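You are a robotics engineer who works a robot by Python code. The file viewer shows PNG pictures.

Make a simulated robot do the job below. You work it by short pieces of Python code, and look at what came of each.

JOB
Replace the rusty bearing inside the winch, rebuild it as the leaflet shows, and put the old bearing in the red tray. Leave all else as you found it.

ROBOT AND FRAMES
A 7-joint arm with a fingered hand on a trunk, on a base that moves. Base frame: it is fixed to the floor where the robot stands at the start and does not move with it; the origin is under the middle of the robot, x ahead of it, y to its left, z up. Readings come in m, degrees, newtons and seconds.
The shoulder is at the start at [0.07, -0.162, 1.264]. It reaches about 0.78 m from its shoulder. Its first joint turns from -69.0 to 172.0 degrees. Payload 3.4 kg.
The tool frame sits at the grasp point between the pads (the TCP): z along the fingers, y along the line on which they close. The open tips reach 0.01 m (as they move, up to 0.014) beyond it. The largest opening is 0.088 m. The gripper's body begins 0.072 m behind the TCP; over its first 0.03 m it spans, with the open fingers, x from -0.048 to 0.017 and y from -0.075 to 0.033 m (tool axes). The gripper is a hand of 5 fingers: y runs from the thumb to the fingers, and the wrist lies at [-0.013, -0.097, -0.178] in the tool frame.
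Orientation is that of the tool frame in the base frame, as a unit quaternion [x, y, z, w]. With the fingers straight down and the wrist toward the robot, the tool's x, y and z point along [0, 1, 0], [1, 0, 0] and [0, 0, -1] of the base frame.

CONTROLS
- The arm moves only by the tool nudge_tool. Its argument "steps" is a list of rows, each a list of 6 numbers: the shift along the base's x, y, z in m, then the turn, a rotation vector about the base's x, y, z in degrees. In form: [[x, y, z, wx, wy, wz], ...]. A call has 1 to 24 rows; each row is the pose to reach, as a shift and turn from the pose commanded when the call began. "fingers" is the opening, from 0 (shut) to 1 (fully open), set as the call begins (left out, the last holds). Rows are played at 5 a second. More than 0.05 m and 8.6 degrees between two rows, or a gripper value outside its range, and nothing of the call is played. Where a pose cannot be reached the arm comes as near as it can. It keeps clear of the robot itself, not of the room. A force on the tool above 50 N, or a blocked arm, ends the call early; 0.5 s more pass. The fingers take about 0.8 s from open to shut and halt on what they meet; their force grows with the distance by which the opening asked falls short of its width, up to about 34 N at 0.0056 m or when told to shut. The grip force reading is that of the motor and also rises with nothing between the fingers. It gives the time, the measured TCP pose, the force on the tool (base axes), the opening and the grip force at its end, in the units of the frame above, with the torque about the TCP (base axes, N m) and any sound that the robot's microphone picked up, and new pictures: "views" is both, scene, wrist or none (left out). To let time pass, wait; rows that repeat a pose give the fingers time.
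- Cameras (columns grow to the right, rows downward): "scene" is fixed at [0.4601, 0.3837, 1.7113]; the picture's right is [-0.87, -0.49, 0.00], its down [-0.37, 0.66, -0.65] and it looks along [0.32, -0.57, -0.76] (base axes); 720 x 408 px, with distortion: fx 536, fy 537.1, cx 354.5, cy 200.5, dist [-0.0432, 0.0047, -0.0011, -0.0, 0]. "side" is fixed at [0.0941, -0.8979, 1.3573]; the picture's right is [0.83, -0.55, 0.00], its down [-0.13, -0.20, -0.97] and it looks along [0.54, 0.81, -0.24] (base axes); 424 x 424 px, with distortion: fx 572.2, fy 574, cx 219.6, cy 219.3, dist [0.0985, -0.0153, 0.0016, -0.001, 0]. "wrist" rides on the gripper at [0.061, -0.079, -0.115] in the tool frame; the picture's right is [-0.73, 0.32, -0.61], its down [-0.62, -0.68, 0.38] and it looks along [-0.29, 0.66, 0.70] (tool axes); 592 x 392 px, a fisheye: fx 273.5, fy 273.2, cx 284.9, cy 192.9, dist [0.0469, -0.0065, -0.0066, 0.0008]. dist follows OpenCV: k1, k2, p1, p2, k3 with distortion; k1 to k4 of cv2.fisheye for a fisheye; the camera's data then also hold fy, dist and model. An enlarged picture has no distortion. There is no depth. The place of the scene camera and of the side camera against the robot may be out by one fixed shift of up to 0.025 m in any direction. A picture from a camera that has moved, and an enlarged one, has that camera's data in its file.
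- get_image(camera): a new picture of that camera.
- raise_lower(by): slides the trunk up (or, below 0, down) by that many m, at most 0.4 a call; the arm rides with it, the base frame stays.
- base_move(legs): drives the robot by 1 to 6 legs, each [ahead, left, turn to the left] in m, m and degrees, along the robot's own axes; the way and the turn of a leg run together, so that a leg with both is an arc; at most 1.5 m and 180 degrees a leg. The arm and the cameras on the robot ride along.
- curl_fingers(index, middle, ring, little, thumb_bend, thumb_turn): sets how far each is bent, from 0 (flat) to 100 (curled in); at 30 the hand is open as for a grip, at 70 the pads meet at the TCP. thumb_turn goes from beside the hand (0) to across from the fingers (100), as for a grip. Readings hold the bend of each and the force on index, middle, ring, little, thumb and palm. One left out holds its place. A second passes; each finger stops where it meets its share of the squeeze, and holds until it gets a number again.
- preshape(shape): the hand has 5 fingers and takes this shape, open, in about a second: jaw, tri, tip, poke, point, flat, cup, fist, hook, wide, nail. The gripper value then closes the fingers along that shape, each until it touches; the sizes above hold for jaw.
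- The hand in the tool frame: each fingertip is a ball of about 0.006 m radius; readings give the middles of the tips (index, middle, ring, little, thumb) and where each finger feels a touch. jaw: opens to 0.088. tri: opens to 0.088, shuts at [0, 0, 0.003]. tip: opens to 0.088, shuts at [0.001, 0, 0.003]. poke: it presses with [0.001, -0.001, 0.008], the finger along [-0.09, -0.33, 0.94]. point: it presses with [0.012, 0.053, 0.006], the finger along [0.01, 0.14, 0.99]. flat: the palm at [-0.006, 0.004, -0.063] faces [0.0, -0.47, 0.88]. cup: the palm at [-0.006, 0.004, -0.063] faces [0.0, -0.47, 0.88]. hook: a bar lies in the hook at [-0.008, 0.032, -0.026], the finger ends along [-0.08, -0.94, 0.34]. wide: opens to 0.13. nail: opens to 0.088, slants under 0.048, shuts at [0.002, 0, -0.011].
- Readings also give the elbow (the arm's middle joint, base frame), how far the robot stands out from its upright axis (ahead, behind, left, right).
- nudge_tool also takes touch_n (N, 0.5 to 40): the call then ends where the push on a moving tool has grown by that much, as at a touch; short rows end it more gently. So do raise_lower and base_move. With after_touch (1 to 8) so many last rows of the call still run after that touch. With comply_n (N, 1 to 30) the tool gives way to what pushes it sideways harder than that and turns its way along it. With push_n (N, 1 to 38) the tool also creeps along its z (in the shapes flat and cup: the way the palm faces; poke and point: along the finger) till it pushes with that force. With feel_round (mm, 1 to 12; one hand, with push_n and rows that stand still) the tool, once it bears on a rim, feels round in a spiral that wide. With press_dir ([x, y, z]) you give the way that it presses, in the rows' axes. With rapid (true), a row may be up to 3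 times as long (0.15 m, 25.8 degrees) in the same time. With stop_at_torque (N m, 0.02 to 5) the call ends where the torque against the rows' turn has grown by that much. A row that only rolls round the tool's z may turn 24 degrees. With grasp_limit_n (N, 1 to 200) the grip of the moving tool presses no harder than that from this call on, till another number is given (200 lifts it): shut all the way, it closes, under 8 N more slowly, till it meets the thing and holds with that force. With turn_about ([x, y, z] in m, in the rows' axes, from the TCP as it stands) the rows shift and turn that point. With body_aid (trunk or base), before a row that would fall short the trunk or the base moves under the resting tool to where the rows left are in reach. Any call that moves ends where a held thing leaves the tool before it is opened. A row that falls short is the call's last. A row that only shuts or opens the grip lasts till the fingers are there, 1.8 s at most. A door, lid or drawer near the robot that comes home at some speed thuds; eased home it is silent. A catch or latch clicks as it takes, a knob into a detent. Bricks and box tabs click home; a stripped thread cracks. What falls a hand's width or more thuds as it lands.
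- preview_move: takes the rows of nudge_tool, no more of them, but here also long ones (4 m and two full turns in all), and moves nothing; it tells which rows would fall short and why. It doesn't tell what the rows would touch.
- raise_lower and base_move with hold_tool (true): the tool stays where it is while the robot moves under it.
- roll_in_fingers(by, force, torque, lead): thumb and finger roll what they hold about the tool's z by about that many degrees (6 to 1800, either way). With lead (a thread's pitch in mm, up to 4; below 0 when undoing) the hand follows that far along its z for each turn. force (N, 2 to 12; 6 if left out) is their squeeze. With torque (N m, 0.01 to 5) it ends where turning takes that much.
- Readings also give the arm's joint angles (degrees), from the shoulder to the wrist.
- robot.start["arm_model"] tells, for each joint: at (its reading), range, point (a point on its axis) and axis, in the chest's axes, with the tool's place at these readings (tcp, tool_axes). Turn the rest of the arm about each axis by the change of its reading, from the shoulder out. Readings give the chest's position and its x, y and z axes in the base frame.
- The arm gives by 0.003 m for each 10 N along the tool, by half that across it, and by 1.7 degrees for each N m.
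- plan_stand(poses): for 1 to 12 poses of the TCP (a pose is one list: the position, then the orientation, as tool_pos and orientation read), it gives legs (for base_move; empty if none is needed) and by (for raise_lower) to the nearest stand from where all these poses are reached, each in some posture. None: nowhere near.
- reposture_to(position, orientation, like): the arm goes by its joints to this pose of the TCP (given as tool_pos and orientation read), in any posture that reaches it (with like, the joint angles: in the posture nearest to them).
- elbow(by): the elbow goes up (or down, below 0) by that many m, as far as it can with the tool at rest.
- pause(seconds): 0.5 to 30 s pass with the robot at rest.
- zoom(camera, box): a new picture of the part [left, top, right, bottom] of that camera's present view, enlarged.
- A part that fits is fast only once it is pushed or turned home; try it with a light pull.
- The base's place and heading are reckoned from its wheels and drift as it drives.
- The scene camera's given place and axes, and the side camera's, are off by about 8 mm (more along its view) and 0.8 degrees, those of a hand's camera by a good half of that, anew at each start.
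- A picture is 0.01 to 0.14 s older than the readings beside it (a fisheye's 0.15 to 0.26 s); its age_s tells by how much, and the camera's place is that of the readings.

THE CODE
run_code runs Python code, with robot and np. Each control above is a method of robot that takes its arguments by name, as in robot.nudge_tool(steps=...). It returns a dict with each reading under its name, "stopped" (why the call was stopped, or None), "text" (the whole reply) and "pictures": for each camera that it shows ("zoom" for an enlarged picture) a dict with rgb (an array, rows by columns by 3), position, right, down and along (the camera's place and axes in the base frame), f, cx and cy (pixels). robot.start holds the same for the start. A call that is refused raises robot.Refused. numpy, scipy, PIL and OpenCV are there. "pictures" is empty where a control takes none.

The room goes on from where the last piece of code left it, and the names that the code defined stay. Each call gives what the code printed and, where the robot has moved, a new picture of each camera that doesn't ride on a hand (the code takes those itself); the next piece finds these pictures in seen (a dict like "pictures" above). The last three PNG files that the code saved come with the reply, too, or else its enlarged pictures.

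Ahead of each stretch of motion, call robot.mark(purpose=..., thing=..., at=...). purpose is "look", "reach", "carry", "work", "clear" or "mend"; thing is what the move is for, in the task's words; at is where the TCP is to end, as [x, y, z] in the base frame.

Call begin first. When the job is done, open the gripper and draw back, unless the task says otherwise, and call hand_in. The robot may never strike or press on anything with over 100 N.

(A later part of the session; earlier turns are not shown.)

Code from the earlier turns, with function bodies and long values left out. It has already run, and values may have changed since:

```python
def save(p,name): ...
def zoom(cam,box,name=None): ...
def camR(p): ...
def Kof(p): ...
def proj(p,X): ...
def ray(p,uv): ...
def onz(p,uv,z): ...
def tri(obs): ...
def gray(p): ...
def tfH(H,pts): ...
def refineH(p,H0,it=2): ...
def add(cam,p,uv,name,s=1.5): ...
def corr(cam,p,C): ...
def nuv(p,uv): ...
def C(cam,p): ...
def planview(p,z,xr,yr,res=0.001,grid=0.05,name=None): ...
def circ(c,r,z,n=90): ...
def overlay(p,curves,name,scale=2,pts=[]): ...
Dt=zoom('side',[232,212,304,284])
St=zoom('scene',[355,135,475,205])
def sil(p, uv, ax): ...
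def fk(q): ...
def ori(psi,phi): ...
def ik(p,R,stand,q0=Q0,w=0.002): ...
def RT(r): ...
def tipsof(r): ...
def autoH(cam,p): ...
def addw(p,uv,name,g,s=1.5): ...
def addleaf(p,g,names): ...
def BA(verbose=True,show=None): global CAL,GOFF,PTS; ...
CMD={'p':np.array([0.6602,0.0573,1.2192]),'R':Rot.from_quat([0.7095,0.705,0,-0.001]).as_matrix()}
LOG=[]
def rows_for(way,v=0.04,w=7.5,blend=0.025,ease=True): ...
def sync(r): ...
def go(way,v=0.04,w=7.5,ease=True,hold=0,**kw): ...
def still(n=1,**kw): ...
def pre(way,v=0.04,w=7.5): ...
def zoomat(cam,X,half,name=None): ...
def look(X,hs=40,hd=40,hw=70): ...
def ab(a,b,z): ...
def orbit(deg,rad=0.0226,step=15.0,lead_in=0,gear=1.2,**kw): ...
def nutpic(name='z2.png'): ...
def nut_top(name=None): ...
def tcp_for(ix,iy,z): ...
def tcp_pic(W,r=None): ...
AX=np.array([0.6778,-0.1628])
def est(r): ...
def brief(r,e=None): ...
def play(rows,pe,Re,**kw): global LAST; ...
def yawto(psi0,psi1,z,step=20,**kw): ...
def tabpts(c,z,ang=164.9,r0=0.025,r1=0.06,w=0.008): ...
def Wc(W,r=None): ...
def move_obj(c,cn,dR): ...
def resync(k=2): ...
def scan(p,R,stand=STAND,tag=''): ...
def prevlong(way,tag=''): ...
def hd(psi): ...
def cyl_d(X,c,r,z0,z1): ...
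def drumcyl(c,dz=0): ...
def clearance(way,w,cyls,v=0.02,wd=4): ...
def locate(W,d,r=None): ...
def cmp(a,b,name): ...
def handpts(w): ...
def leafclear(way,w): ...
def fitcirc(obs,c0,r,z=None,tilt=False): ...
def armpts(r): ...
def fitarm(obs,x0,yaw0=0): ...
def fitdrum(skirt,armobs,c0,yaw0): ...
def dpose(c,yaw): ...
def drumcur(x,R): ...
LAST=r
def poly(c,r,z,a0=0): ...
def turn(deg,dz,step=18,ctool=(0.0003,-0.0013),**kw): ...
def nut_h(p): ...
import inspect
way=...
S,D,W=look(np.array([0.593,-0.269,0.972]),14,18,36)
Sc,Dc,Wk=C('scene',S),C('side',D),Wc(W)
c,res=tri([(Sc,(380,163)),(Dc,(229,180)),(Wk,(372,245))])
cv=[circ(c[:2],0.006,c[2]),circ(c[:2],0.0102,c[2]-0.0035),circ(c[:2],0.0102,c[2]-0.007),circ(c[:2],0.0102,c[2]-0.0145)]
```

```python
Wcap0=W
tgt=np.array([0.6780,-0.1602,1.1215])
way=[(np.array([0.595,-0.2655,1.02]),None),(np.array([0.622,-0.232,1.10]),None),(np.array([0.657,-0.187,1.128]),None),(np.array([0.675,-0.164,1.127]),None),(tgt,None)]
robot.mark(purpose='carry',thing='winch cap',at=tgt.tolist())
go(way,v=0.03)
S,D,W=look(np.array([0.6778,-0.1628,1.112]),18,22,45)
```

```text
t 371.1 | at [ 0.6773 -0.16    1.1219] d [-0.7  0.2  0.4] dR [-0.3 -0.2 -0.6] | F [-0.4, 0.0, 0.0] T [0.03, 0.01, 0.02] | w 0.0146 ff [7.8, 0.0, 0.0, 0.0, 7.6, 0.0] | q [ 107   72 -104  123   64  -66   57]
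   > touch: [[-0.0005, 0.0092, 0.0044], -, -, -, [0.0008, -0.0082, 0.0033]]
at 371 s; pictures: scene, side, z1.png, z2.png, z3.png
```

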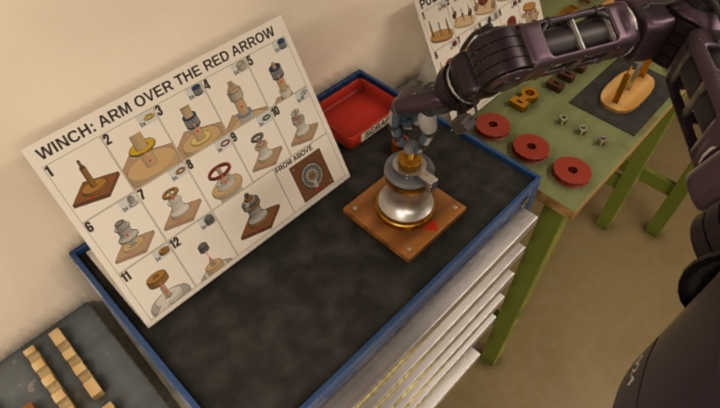

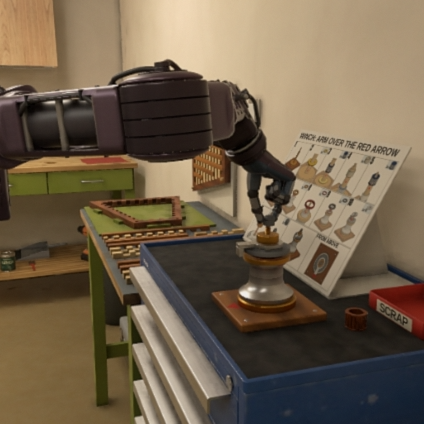

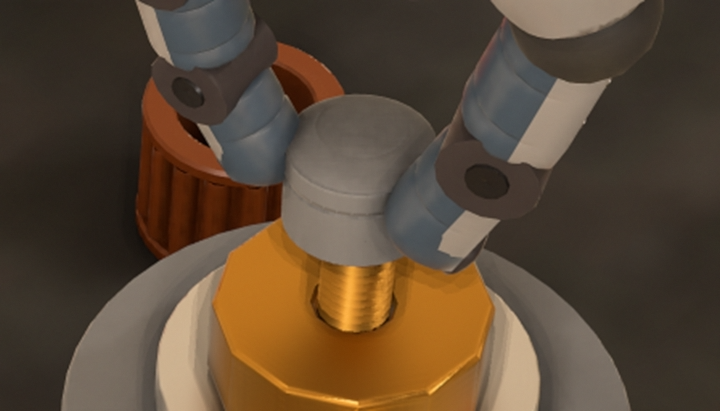

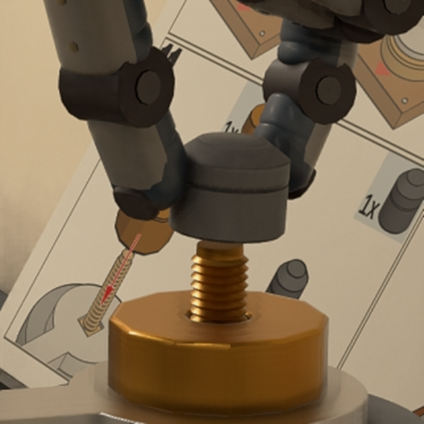

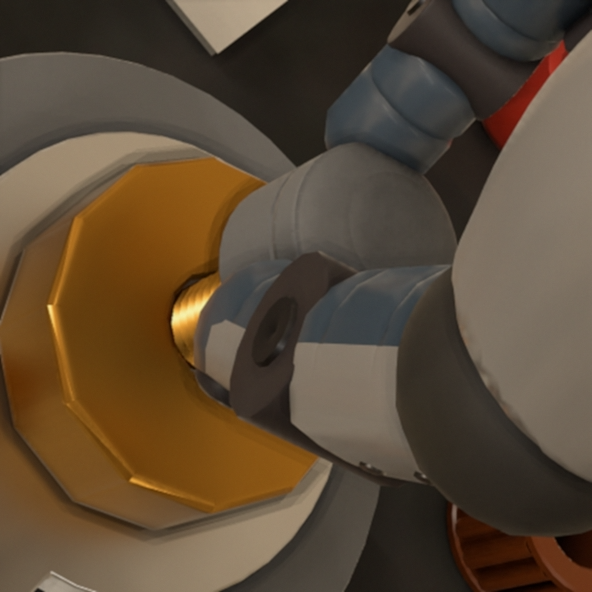

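```python
print(LAST['text'])
S,D,W=look(np.array([0.6778,-0.1628,1.112]),13,16,45)
Sc,Dc,Wk=C('scene',S),C('side',D),Wc(W)
cv=[circ(AX,0.005,1.0945),circ(AX,0.005,1.105),circ(AX,0.004,1.1076),circ(AX,0.0100,1.111),circ(AX,0.0100,1.119),circ(AX,0.006,1.126)]
overlay(Sc,cv,'o1.png',scale=2);overlay(Dc,cv,'o2.png',scale=2);overlay(Wk,cv,'o3.png',scale=1)
```

```text
time: 371.1
tool_pos: [0.6784, -0.1582, 1.1228]
orientation: [0.711, 0.703, -0.001, 0.003]
ft_force: [-0.4, 0.0, 0.0]
torque: [0.03, 0.01, 0.02]
gripper_width: 0.0146
gripper_force: 8.8
shape: tip
bend: [63.0, 100.0, 100.0, 100.0, 64.0, 100.0]
finger forces: [7.8, 0.0, 0.0, 0.0, 7.6, 0.0]
fingertips: [[0.0005, 0.013, 0.0029], [-0.0069, -0.0025, -0.0485], [-0.0207, -0.0034, -0.0553], [-0.0311, -0.004, -0.0601], [0.0025, -0.0136, 0.0021]]
touch: [[-0.0005, 0.0092, 0.0044], -, -, -, [0.0008, -0.0082, 0.0033]]
joint angles: [107.0, 72.5, -104.5, 122.9, 64.5, -66.4, 56.9]
elbow: [0.3873, -0.3477, 1.3015]
joints allow a turn about the tool's z of: [70.0, -100.0]
trunk travel left (down, up): [-0.76, 0.18]
robot x, y, heading: [0.2088, 0.0988, -0.1]
stands out: [0.511, 0.261, 0.261, 0.518]
chest position: [0.2072, 0.0991, 1.2751]
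chest axes: [[1.0, -0.0042, -0.0002], [0.0042, 1.0, 0.0023], [0.0002, -0.0023, 1.0]]
at 371 s; pictures: o1.png, o2.png, o3.png
```

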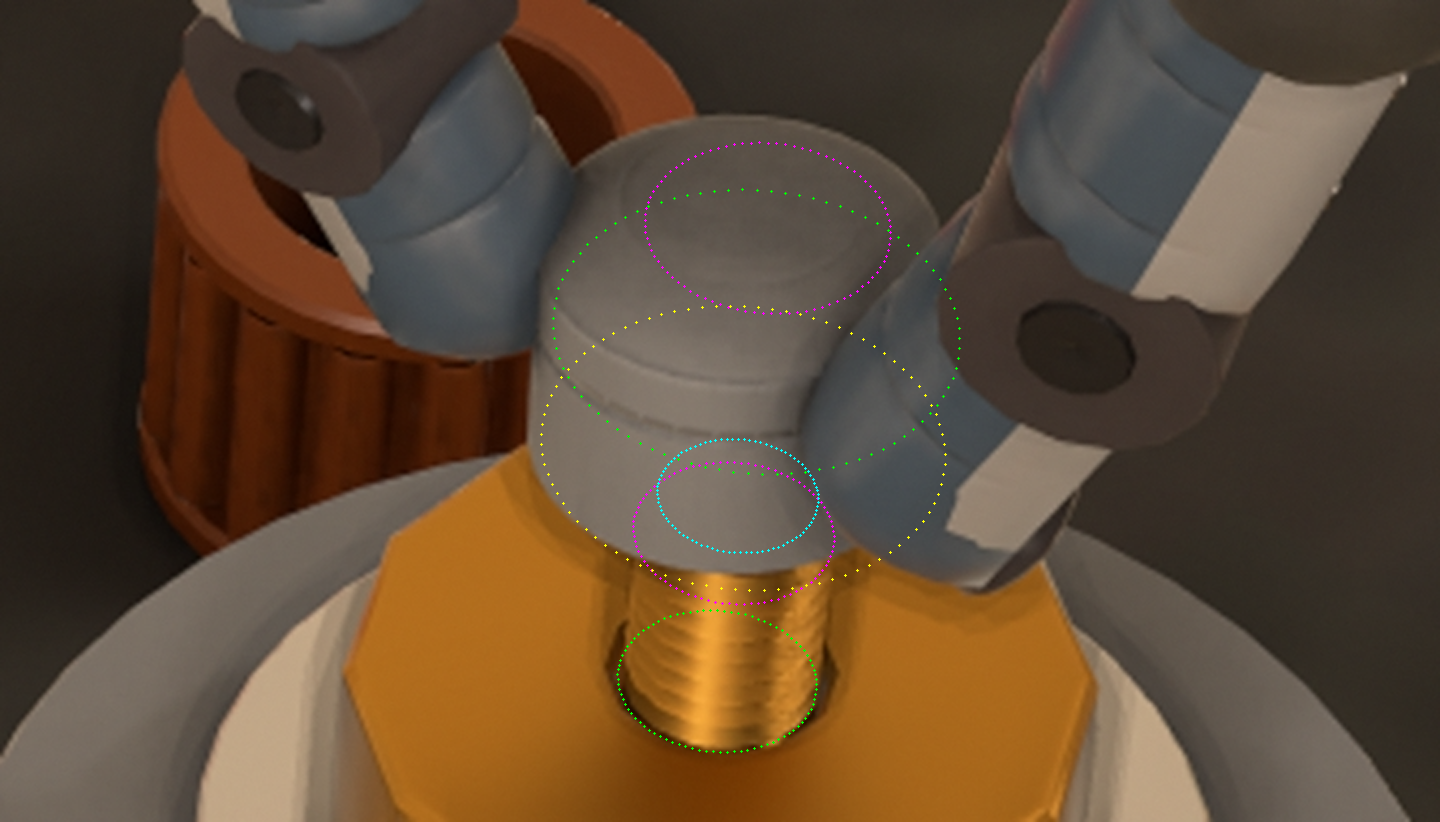

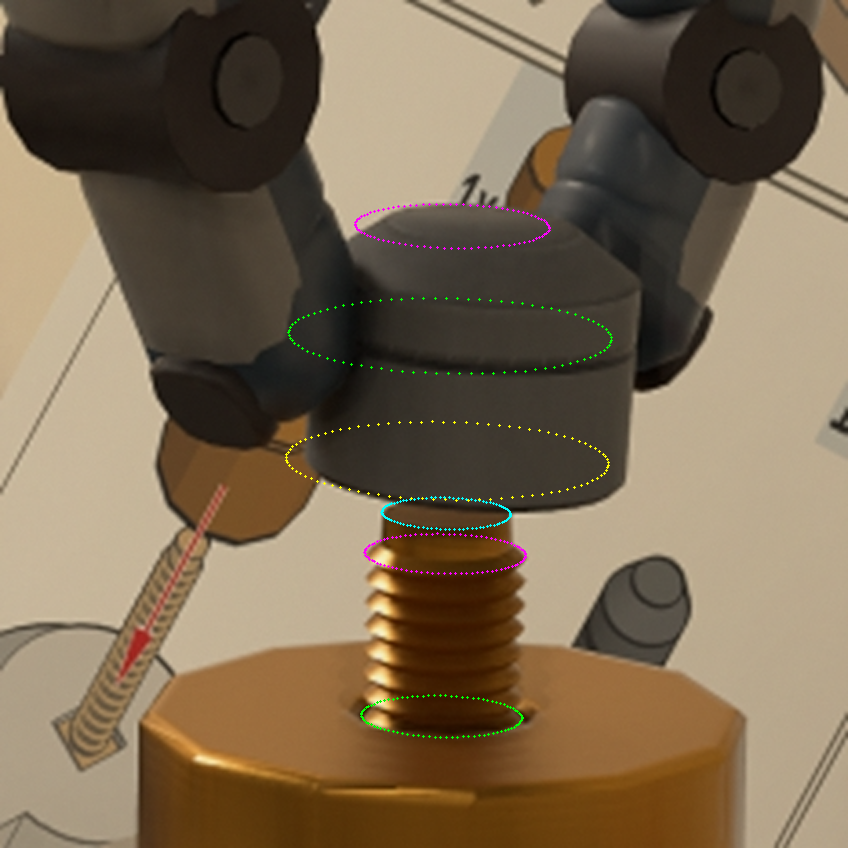

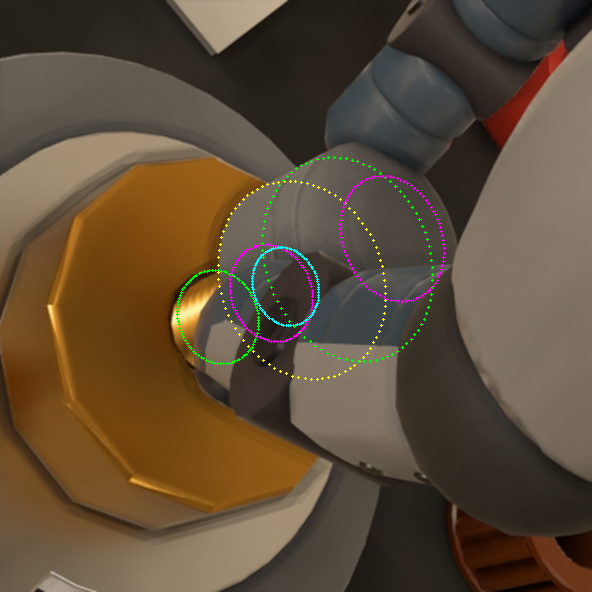

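```python
from scipy.optimize import least_squares
t,res=tri([(Sc,(745/2,200/2)),(Dc,(475/2,225/2))]); print('top',t,res,(t[:2]-AX)*1000)
sp=np.array([(528,410),(537,465),(570,515),(625,553),(700,572),(770,572),(840,555)])/2
dp=np.array([(307,455),(325,480),(380,499),(440,508),(500,511),(560,507),(600,497),(626,478)])/2
def f(x):
    cc=circ(x[:2],0.0100,x[2],n=720); out=[]
    for p,pts in ((Sc,sp),(Dc,dp)):
        q=proj(p,cc)
        out+= [np.min(np.linalg.norm(q-a,axis=1)) for a in pts]
    return np.array(out)
o=least_squares(f,[AX[0]+0.001,AX[1]-0.001,1.1105],x_scale=0.001,diff_step=1e-5); print(o.x,(o.x[:2]-AX)*1000,np.round(o.fun,1))
```

```text
top [ 0.6793 -0.1636  1.1261] [np.float64(0.00024967058783212696), np.float64(0.0002496705878321637)] [ 1.4697 -0.8082]
[ 0.679  -0.1638  1.1105] [ 1.1577 -0.9801] [0.4 0.6 0.4 1.1 0.6 1.4 1.3 3.1 0.9 0.  0.9 1.7 2.  1.1 1.6]
at 371 s; pictures: none, as the robot has not moved
```

```python
p0=CMD['p'].copy()
p1=p0+np.array([-0.0012,0.0009,-0.0015]); p2=p0+np.array([-0.0012,0.0009,-0.0085])
robot.mark(purpose='work',thing='winch cap',at=(p0+np.array([-0.0012,0.0009,-0.0135])).tolist())
go([(p1,None),(p2,None)],v=0.002,ease=False,touch_n=3)
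print(LAST['text'])
S,D,W=look(np.array([0.6778,-0.1628,1.108]),13,16,45)
Sc,Dc,Wk=C('scene',S),C('side',D),Wc(W)
cv=[circ(AX,0.005,1.0945),circ(AX,0.0100,1.102),circ(AX,0.0055,1.1176)]
overlay(Sc,cv,'o1.png',scale=1);overlay(Dc,cv,'o2.png',scale=2);overlay(Wk,cv,'o3.png',scale=1)
```

```text
t 372.5 | at [ 0.6767 -0.1589  1.113 ] d [-0.1  0.4 -0. ] dR [-0.3 -0.2 -0.6] | F [-0.6, -0.7, 0.7] T [0.0, 0.01, -0.01] | w 0.0145 ff [8.0, 0.0, 0.1, 0.1, 7.7, 0.0] | q [ 106   72 -105  124   63  -66   58]
   > touch: [[-0.0014, 0.0099, 0.0041], -, -, -, [0.0001, -0.0079, 0.002]]
time: 372.5
tool_pos: [0.6782, -0.157, 1.1137]
orientation: [0.711, 0.703, -0.001, 0.003]
ft_force: [-0.6, -0.7, 0.7]
torque: [0.0, 0.01, -0.01]
gripper_width: 0.0145
gripper_force: 8.7
shape: tip
bend: [62.0, 100.0, 100.0, 100.0, 64.0, 100.0]
finger forces: [8.0, 0.0, 0.1, 0.1, 7.7, 0.0]
fingertips: [[0.0003, 0.014, 0.0029], [-0.0069, -0.0025, -0.0485], [-0.0207, -0.0034, -0.0553], [-0.0311, -0.004, -0.0601], [0.0004, -0.0117, 0.002]]
touch: [[-0.0014, 0.0099, 0.0041], -, -, -, [0.0001, -0.0079, 0.002]]
joint angles: [105.8, 72.5, -104.9, 123.6, 62.8, -65.6, 58.1]
elbow: [0.3898, -0.3466, 1.3]
joints allow a turn about the tool's z of: [80.0, -110.0]
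trunk travel left (down, up): [-0.76, 0.18]
robot x, y, heading: [0.2088, 0.0988, -0.1]
stands out: [0.509, 0.261, 0.261, 0.518]
chest position: [0.2069, 0.0994, 1.275]
chest axes: [[1.0, -0.0041, -0.0006], [0.0041, 1.0, 0.0023], [0.0006, -0.0023, 1.0]]
at 373 s; pictures: scene, side, o1.png, o2.png, o3.png
```

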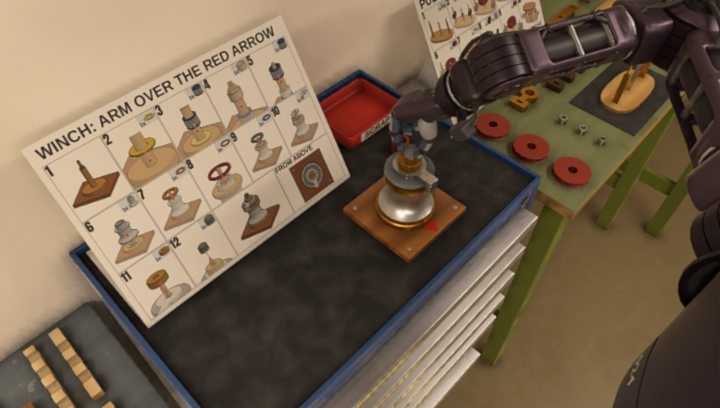

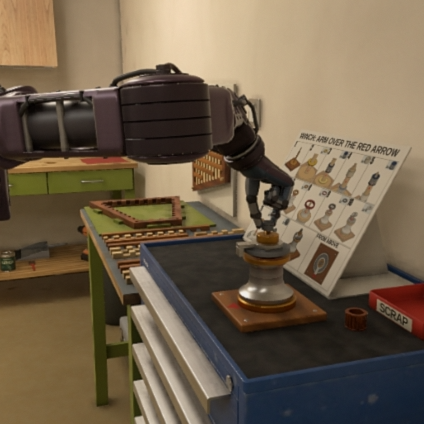

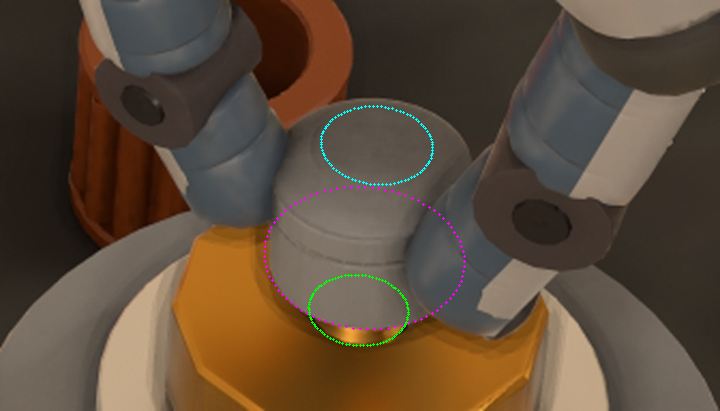

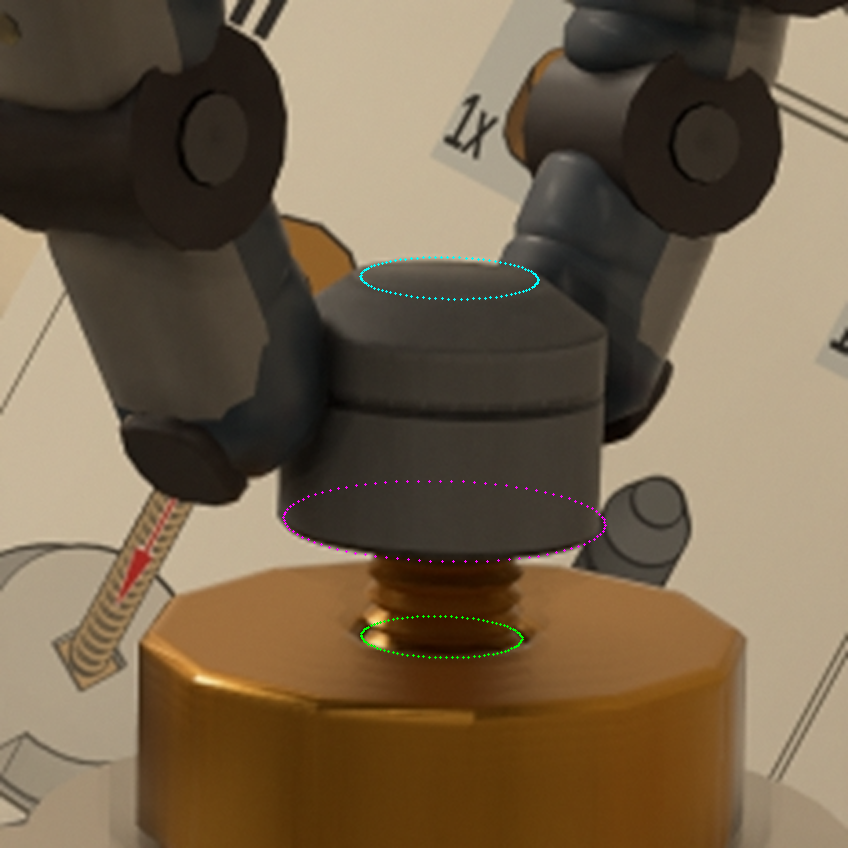

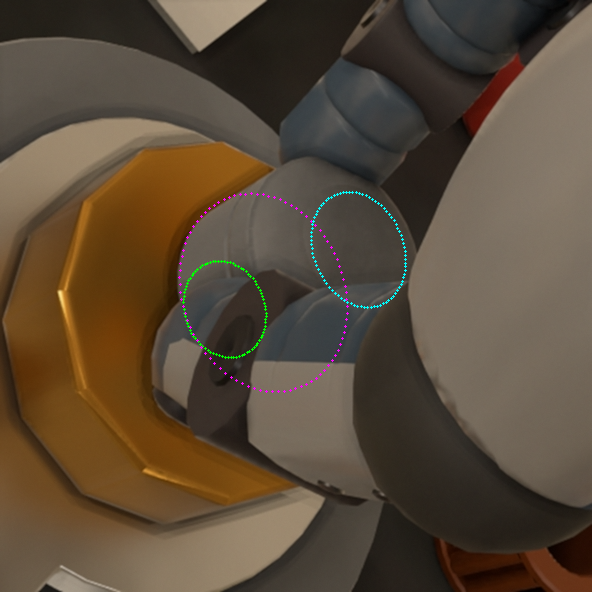

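```python
p0=CMD['p'].copy()
go([(p0+np.array([0,-0.0002,-0.0088]),None)],v=0.0015,ease=False,touch_n=14)
print(LAST['text'])
Dn=zoom('side',[232,212,304,284],'z1.png')
Sn=zoom('scene',[355,135,475,205],'z2.png')
cmp(Dt,Dn,'c1.png');cmp(St,Sn,'c2.png')
S,D,W=look(np.array([0.6778,-0.1628,1.108]),13,16,45)
Sc,Dc,Wk=C('scene',S),C('side',D),Wc(W)
cv=[circ(AX,0.005,1.0945),circ(AX,0.0100,1.0975),circ(AX,0.0055,1.1128)]
overlay(Dc,cv,'o2.png',scale=2)
cmp(Dt,Dn,'c1.png');cmp(St,Sn,'c2.png')
```

```text
t 374.3 | at [ 0.677  -0.1529  1.106 ] d [0.2 6.6 1.8] dR [-0.2 -0.2 -0.3] | F [-0.4, 10.0, 0.5] T [0.0, -0.05, -0.01] | w 0.0112 ff [0.1, 0.0, 0.0, 0.1, 0.0, 0.1] | q [ 104   72 -105  124   61  -64   59]
time: 374.3
tool_pos: [0.6788, -0.1521, 1.1055]
orientation: [0.709, 0.705, 0.0, 0.003]
ft_force: [-0.4, 10.0, 0.5]
torque: [0.0, -0.05, -0.01]
gripper_width: 0.0112
gripper_force: 0.0
shape: tip
bend: [72.0, 100.0, 100.0, 100.0, 67.0, 100.0]
finger forces: [0.1, 0.0, 0.0, 0.1, 0.0, 0.1]
fingertips: [[0.0036, 0.0028, 0.0007], [-0.0069, -0.0025, -0.0485], [-0.0207, -0.0034, -0.0553], [-0.0311, -0.004, -0.0601], [0.0021, -0.0038, 0.0004]]
joint angles: [104.5, 72.5, -105.3, 123.7, 61.4, -64.3, 58.8]
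elbow: [0.3927, -0.3459, 1.2993]
joints allow a turn about the tool's z of: [80.0, -110.0]
trunk travel left (down, up): [-0.76, 0.18]
robot x, y, heading: [0.2088, 0.099, -0.1]
stands out: [0.509, 0.261, 0.261, 0.515]
chest position: [0.2064, 0.1026, 1.2751]
chest axes: [[1.0, -0.0034, -0.0002], [0.0034, 1.0, -0.0009], [0.0002, 0.0009, 1.0]]
at 374 s; pictures: scene, side, o2.png, c1.png, c2.png
```

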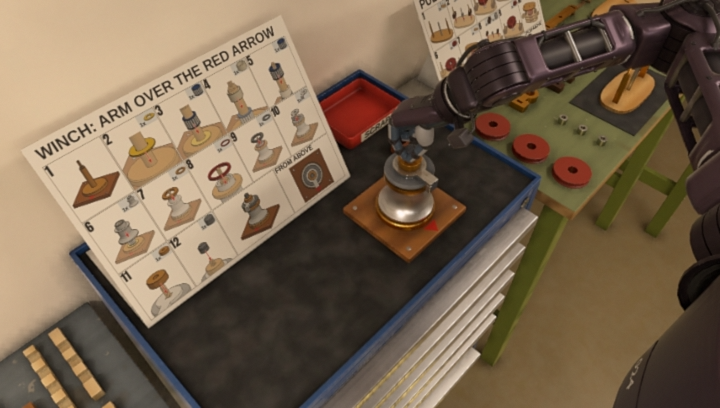

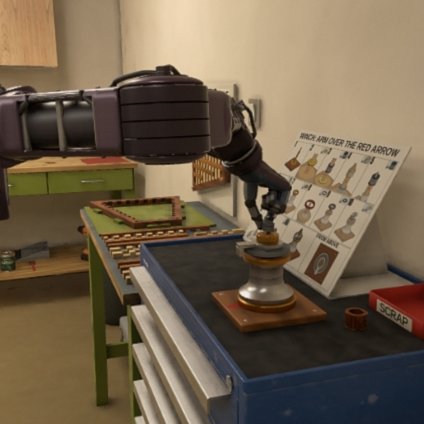

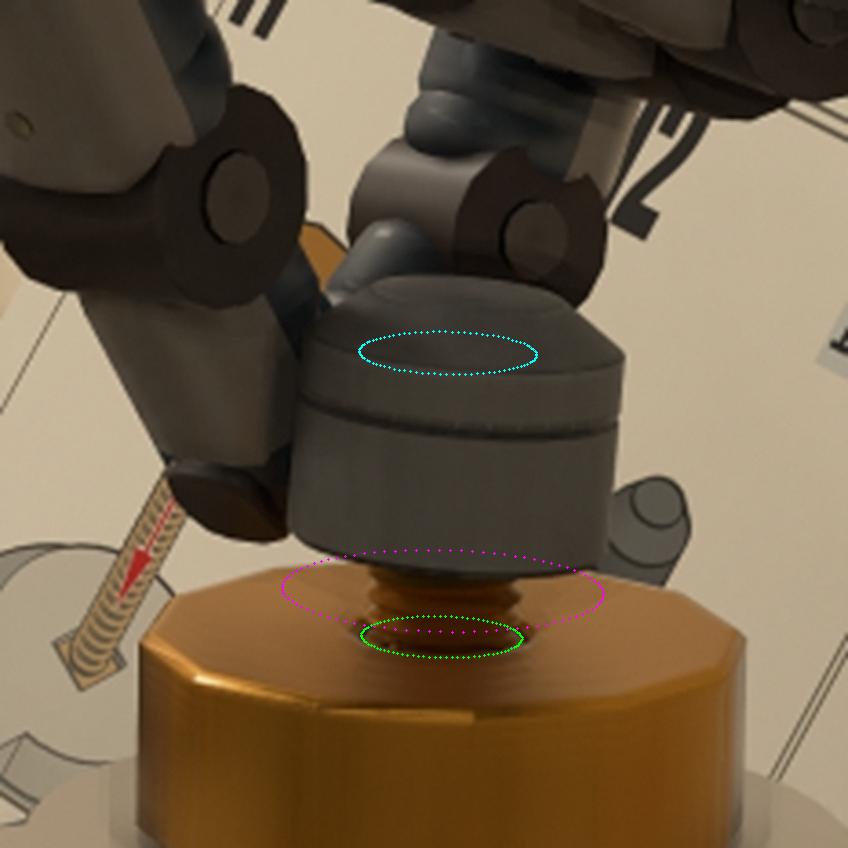

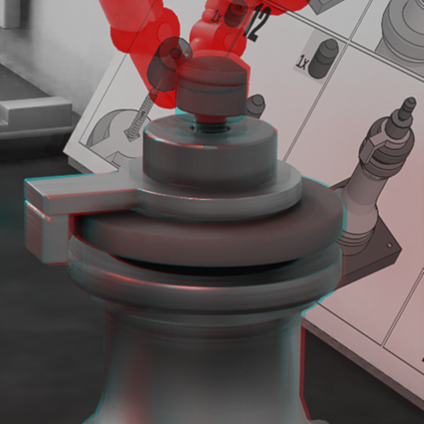

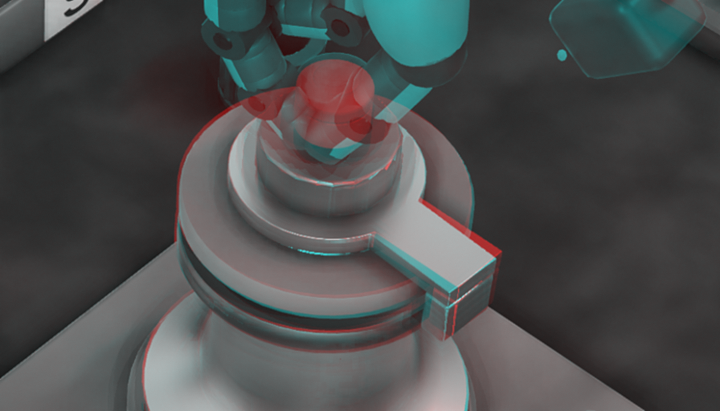

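```python
p0=CMD['p'].copy(); print(p0)
tgt=np.array([0.6780,-0.1638,1.1110])
robot.mark(purpose='mend',thing='winch cap',at=tgt.tolist())
way=[(p0+np.array([0.0003,0.0045,0.001]),None),(p0+np.array([0.0005,0.0045,0.003]),None),(np.array([0.6777,-0.1600,1.1095]),None),(tgt,None)]
go(way,v=0.004,ease=False,fingers=0.40)
print(LAST['text'])
S,D,W=look(np.array([0.6778,-0.1628,1.108]),18,22,50)
```

```text
[ 0.6768 -0.1595  1.1042]
t 375.6 | at [ 0.6778 -0.1641  1.1103] d [-0.2 -0.3 -0.7] dR [-0.3 -0.2 -0.5] | F [0.3, 0.5, -0.4] T [0.01, -0.01, 0.03] | w 0.0367 ff [0.0, 0.0, 0.0, 0.0, 0.0, 0.1] | q [ 105   73 -105  123   63  -65   57]
time: 375.6
tool_pos: [0.6796, -0.1629, 1.1107]
orientation: [0.71, 0.704, -0.001, 0.003]
ft_force: [0.3, 0.5, -0.4]
torque: [0.01, -0.01, 0.03]
gripper_width: 0.0367
gripper_force: 0.0
shape: tip
bend: [54.0, 93.0, 95.0, 96.0, 52.0, 100.0]
finger forces: [0.0, 0.0, 0.0, 0.0, 0.0, 0.1]
fingertips: [[0.0003, 0.023, 0.0032], [-0.0072, -0.0031, -0.04], [-0.0212, -0.0059, -0.0466], [-0.0307, -0.0068, -0.0514], [-0.0003, -0.0247, 0.0023]]
joint angles: [105.1, 73.1, -104.6, 122.9, 62.8, -65.1, 57.0]
elbow: [0.3877, -0.3502, 1.2988]
joints allow a turn about the tool's z of: [80.0, -100.0]
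trunk travel left (down, up): [-0.76, 0.18]
robot x, y, heading: [0.2088, 0.0988, -0.1]
stands out: [0.518, 0.261, 0.261, 0.519]
chest position: [0.2071, 0.0992, 1.2755]
chest axes: [[1.0, -0.0041, -0.0003], [0.0041, 1.0, 0.0021], [0.0003, -0.0021, 1.0]]
at 376 s; pictures: scene, side, z1.png, z2.png, z3.png
```

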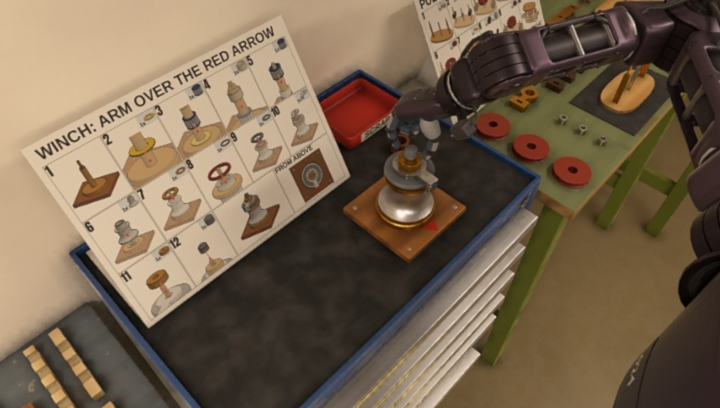

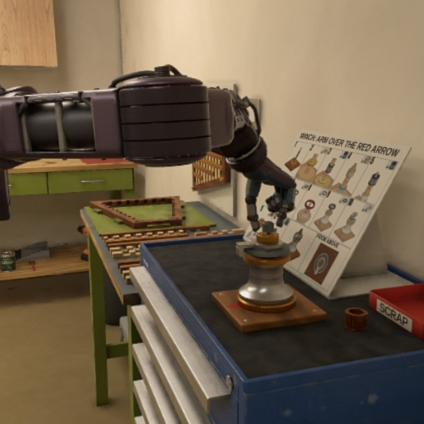

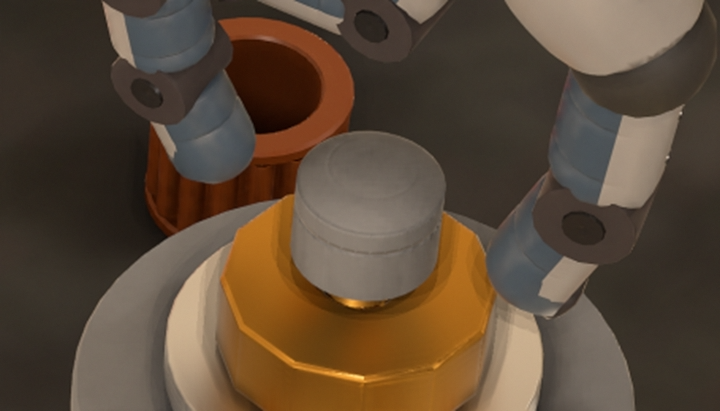

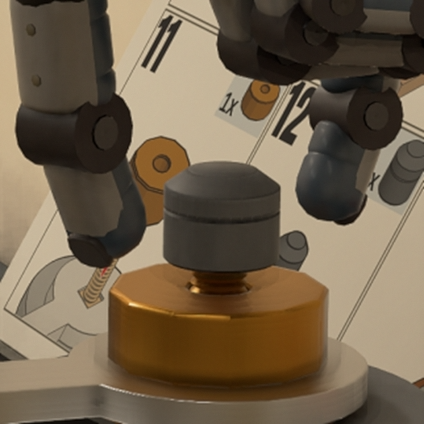

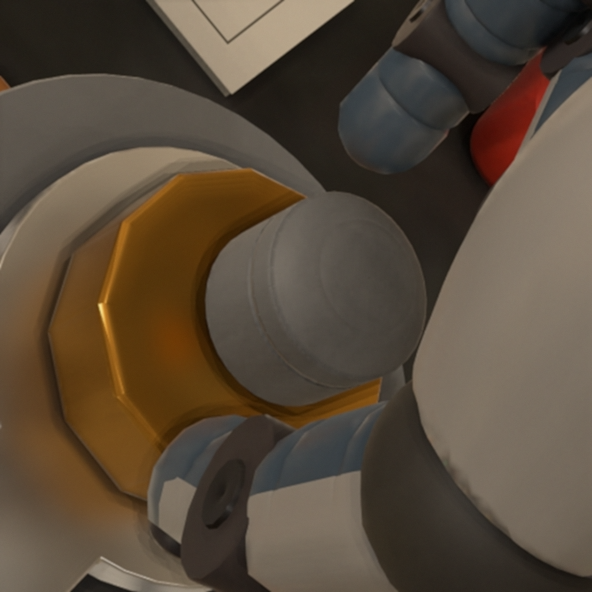

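```python
Sc,Dc,Wk=C('scene',S),C('side',D),Wc(W)
print('cap top',tri([(Sc,(371,167)),(Dc,(223,172))]))
i_,_=tri([(Sc,(214,147)),(Dc,(330,190))]); t_,_=tri([(Sc,(527,274)),(Dc,(113,230))])
print('index',i_,'thumb',t_,'mid',(i_+t_)/2)
est=LOG[-1][3]; print(est)
Rm=RT(LAST)
print(Rm if not isinstance(Rm,tuple) else Rm)
tips=np.array(LAST['fingertips'])
R_=CMD['R']
pi=est+R_@tips[0]; pt=est+R_@tips[4]; print(pi,pt)
def ball(c,r=0.0062):
    return [circ(c[:2],r,c[2])]
cv=[circ(AX,0.0100,1.1005),circ(AX,0.0055,1.116)]+ball(pi)+ball(pt)
overlay(Sc,cv,'o1.png',scale=1,pts=[pi,pt]);overlay(Dc,cv,'o2.png',scale=2,pts=[pi,pt]);overlay(Wk,cv,'o3.png',scale=1,pts=[pi,pt])
```

```text
cap top (array([ 0.6779, -0.1634,  1.1156]), [np.float64(0.00022241465796547826), np.float64(0.00022241465796549469)])
index [ 0.7012 -0.1636  1.1088] thumb [ 0.6542 -0.1628  1.1082] mid [ 0.6777 -0.1632  1.1085]
[ 0.6778 -0.1641  1.1103]
(array([ 0.6796, -0.1629,  1.1107]), array([[ 0.0085,  1.    ,  0.0028],
       [ 0.9999, -0.0085, -0.0057],
       [-0.0056,  0.0029, -1.    ]]))
[ 0.7008 -0.1638  1.1071] [ 0.6531 -0.1644  1.108 ]
at 376 s; pictures: o1.png, o2.png, o3.png
```

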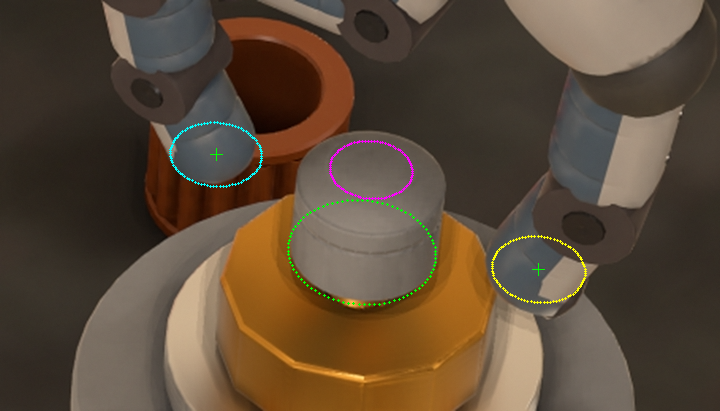

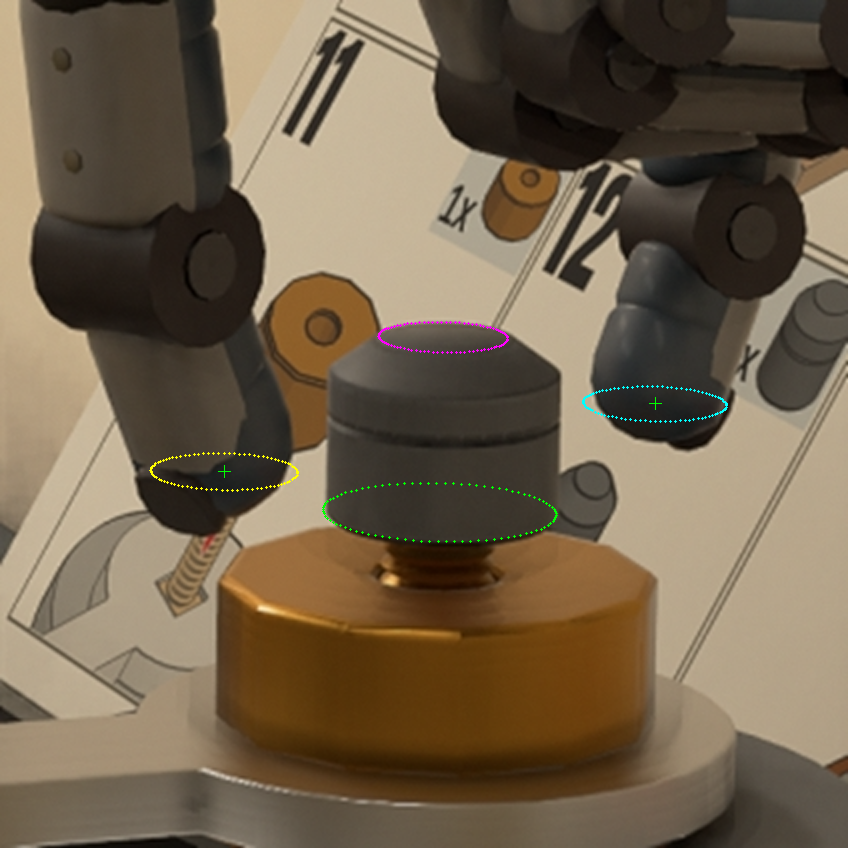

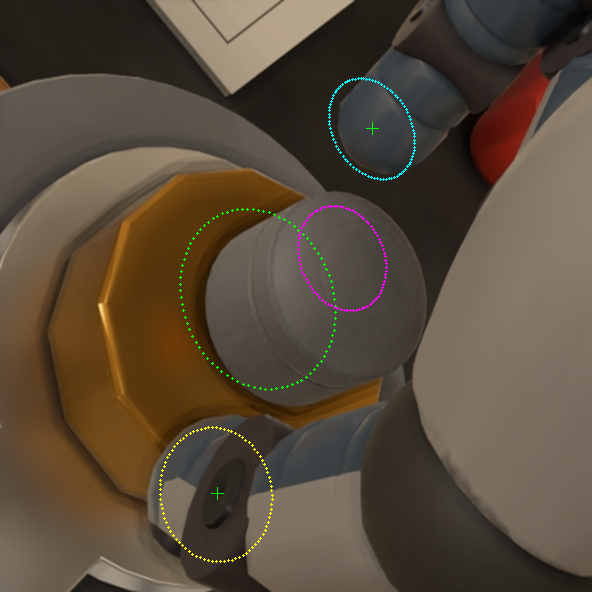

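```python
p0=CMD['p'].copy()
robot.mark(purpose='work',thing='winch cap',at=(p0+np.array([0,0,-0.003])).tolist())
still(4,fingers=0,grasp_limit_n=24)
print(LAST['text'])
ff=LAST.get('finger forces',LAST.get('finger_forces'))
print(ff)
S,D,W=look(np.array([0.6778,-0.1628,1.108]),14,18,45)
```

```text
Traceback (most recent call last):
  File "code125", line 3, in <module>
    still(4,fingers=0,grasp_limit_n=24)
    ~~~~~^^^^^^^^^^^^^^^^^^^^^^^^^^^^^^
  File "code15", line 97, in still
    def still(n=1,**kw): return play(np.zeros((n,6)),CMD['p'],CMD['R'],**kw)
                                ~~~~^^^^^^^^^^^^^^^^^^^^^^^^^^^^^^^^^^^^^^^^
  File "code33", line 16, in play
    CMD['p'],CMD['R']=np.array(pe,float),Re;e=est(r)
                                              ~~~^^^
TypeError: 'numpy.ndarray' object is not callable
at 378 s; pictures: scene, side
```

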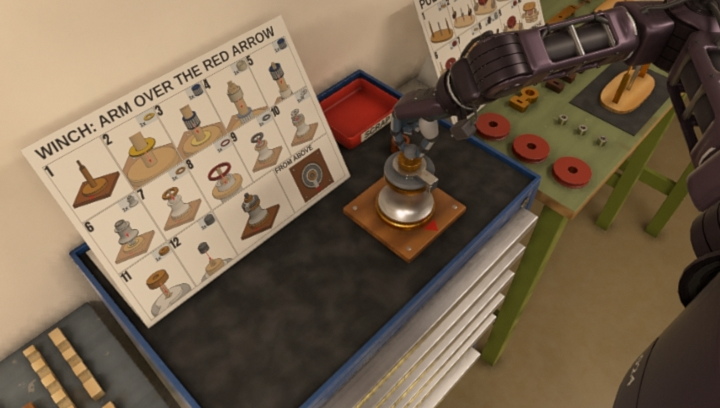

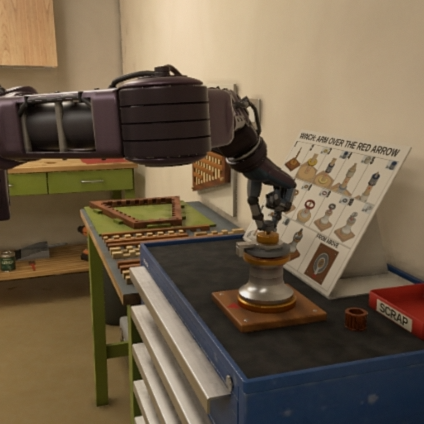

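```python
import types,dis
G=globals()
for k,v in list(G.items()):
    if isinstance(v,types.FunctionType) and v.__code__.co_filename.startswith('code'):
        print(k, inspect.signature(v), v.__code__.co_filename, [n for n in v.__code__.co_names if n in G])
print([k for k,v in G.items() if k.isupper()])
print(LAST['text'])
```

```text
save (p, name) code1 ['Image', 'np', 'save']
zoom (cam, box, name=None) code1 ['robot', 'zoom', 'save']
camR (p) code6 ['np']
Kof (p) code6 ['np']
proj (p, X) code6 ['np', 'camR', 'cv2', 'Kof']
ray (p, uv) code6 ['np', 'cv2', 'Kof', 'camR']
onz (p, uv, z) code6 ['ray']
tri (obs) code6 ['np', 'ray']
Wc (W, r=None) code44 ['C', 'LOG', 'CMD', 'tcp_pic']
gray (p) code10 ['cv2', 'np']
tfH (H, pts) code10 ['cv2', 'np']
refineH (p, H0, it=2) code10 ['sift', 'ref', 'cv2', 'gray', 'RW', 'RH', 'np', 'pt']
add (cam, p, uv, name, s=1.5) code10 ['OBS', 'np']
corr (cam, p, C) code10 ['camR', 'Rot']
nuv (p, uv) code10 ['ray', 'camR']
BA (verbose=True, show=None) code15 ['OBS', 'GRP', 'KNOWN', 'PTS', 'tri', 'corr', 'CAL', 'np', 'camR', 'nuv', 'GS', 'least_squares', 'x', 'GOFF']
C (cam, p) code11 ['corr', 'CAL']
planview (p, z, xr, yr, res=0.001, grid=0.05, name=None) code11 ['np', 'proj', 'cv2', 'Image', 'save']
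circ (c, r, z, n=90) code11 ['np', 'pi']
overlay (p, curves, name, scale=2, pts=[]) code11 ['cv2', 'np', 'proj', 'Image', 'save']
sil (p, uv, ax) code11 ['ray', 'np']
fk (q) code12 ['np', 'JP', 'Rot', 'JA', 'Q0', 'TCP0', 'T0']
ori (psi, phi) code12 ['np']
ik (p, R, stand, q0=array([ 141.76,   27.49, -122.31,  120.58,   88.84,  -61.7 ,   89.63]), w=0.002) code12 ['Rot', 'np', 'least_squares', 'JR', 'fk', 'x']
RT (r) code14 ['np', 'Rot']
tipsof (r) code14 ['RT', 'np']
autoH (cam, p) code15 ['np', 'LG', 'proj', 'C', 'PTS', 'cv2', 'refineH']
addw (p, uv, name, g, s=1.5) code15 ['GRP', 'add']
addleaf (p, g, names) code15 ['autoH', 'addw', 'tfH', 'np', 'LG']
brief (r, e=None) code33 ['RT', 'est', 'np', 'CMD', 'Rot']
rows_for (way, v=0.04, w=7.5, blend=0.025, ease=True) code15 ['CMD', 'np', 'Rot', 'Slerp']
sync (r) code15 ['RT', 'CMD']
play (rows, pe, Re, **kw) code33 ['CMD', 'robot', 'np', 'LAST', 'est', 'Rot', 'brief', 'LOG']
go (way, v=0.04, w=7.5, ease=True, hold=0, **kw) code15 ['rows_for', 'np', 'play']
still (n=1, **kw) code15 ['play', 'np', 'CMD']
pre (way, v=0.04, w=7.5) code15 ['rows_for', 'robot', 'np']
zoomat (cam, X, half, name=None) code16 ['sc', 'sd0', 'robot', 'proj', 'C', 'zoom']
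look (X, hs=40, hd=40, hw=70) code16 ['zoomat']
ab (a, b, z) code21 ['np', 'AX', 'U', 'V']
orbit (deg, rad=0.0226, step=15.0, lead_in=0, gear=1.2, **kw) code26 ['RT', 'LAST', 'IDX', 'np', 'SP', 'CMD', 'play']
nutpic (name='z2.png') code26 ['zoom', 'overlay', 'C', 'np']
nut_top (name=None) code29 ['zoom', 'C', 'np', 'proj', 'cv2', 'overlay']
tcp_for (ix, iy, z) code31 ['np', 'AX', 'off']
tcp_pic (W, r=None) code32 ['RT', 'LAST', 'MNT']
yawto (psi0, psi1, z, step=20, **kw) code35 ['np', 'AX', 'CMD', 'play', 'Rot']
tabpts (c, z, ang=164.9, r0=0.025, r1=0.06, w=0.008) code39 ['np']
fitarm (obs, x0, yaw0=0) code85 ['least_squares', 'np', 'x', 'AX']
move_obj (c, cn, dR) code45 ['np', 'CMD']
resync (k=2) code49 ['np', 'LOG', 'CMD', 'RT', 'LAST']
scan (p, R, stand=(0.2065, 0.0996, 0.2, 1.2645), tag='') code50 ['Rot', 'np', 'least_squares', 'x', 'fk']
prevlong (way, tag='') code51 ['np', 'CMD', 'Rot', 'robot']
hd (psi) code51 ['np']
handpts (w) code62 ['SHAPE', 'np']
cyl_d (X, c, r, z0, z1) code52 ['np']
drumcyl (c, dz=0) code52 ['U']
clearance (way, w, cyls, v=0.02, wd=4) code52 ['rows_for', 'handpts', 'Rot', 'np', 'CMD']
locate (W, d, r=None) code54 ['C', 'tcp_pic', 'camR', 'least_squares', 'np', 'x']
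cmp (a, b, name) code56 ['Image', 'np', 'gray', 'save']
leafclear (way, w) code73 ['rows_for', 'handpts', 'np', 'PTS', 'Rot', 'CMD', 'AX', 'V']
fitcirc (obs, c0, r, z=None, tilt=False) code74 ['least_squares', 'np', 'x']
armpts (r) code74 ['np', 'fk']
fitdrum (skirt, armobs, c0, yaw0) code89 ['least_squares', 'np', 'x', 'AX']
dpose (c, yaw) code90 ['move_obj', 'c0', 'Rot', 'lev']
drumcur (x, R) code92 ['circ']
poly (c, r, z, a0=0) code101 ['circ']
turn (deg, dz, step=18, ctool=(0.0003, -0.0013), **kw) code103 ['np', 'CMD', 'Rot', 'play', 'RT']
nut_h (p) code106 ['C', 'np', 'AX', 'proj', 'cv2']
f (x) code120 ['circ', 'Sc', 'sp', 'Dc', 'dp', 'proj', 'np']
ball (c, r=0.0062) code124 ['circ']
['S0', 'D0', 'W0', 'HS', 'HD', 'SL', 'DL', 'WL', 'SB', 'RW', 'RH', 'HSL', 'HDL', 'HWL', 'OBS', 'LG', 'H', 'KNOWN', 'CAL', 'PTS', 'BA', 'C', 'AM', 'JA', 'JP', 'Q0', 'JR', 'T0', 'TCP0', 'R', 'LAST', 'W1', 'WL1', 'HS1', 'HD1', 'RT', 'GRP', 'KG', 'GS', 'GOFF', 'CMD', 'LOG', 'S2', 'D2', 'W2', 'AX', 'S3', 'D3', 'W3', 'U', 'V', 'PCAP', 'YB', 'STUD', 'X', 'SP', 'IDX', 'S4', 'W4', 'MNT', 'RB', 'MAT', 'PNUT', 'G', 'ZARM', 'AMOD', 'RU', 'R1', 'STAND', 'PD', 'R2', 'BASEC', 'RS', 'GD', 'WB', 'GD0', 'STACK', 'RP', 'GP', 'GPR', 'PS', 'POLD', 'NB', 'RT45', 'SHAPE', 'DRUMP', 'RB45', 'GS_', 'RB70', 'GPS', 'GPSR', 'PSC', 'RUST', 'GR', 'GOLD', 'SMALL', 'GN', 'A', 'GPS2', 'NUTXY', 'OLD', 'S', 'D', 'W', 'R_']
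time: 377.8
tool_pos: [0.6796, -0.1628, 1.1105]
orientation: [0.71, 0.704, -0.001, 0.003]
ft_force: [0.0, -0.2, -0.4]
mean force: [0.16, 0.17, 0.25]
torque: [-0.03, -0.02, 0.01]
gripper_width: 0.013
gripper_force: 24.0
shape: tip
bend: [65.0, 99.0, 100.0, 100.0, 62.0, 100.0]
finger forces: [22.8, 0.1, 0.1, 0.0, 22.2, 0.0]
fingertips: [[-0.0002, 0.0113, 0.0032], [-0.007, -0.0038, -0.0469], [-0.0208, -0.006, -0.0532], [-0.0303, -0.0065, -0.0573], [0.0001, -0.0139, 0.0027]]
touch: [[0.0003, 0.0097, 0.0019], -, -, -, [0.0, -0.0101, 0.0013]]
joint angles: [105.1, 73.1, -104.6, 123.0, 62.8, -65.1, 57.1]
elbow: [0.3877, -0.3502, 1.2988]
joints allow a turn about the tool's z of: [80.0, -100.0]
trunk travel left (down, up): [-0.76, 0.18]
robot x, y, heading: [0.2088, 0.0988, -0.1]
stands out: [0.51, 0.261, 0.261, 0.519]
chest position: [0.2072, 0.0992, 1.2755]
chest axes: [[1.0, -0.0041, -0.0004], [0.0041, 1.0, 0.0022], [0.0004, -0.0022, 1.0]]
at 378 s; pictures: none, as the robot has not moved
```

```python
dis.dis(tcp_pic) if False else None
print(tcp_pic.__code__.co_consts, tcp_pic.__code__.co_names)
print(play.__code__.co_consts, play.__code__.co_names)
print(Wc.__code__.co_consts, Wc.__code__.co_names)
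Wn=robot.get_image(camera='wrist')['pictures']['wrist']
print(tcp_pic(Wn), LAST['tool_pos'], LOG[-1][3])
dd=np.array([np.array(e[2]['tool_pos'])-e[3] for e in LOG if len(e)>3]); print(dd.mean(0),dd.std(0))
```

```text
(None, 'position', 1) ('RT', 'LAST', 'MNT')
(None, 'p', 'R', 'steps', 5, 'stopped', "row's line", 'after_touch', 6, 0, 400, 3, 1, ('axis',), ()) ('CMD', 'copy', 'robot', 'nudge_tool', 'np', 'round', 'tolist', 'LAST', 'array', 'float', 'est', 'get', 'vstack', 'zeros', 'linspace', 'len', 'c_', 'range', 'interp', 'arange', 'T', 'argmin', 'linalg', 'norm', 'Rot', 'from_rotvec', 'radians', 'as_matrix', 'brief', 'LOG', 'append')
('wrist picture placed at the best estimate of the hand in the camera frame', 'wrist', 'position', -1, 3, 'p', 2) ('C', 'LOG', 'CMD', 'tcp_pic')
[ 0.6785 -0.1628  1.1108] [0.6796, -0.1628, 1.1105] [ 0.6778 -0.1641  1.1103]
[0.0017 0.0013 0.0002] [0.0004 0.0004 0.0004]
at 378 s; pictures: none, as the robot has not moved
```

```python
def est(r): return np.array(r['tool_pos'])-np.array([0.0017,0.0013,0.0002])
p0=CMD['p'].copy(); print(p0)
go([(p0+np.array([0,0,-0.0085]),None)],v=0.0015,ease=False,touch_n=15)
print(LAST['text'])
Dn=zoom('side',[232,212,304,284],'z1.png')
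Sn=zoom('scene',[355,135,475,205],'z2.png')
S,D,W=look(np.array([0.6778,-0.1628,1.108]),13,16,45)
Sc,Dc=C('scene',S),C('side',D)
cv=[circ(AX,0.005,1.0945),circ(AX,0.0100,1.0975),circ(AX,0.0055,1.1128)]
overlay(Dc,cv,'o2.png',scale=2)
cmp(Dt,Dn,'c1.png');cmp(St,Sn,'c2.png')
```

```text
[ 0.678  -0.1638  1.111 ]
t 379.3 | at [ 0.677  -0.1631  1.1069] d [-1.   0.7  4.4] dR [-0.2 -0.4 -0.6] | F [0.4, -0.6, 8.7] T [0.04, -0.03, 0.0] | w 0.0133 ff [22.9, 0.0, 0.0, 0.0, 21.8, 0.0] | q [ 104   73 -105  123   62  -64   58]
   > touch: [[0.0007, 0.0087, 0.0018], -, -, -, [-0.0001, -0.0094, 0.0006]]
time: 379.3
tool_pos: [0.6787, -0.1618, 1.1071]
orientation: [0.711, 0.704, 0.001, 0.004]
ft_force: [0.4, -0.6, 8.7]
torque: [0.04, -0.03, 0.0]
gripper_width: 0.0133
gripper_force: 24.1
shape: tip
bend: [66.0, 100.0, 100.0, 100.0, 62.0, 100.0]
finger forces: [22.9, 0.0, 0.0, 0.0, 21.8, 0.0]
fingertips: [[0.0016, 0.0105, 0.0024], [-0.0071, -0.0019, -0.0491], [-0.0212, -0.0037, -0.054], [-0.0299, -0.0049, -0.0594], [0.0001, -0.0139, 0.0027]]
touch: [[0.0007, 0.0087, 0.0018], -, -, -, [-0.0001, -0.0094, 0.0006]]
joint angles: [104.2, 73.1, -104.7, 122.8, 61.8, -64.2, 57.5]
elbow: [0.3881, -0.3473, 1.2968]
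joints allow a turn about the tool's z of: [80.0, -100.0]
trunk travel left (down, up): [-0.76, 0.18]
robot x, y, heading: [0.2088, 0.0988, -0.1]
stands out: [0.51, 0.261, 0.261, 0.519]
chest position: [0.2059, 0.1002, 1.2752]
chest axes: [[1.0, -0.0041, 0.0004], [0.0041, 1.0, 0.0016], [-0.0004, -0.0016, 1.0]]
at 379 s; pictures: scene, side, o2.png, c1.png, c2.png
```

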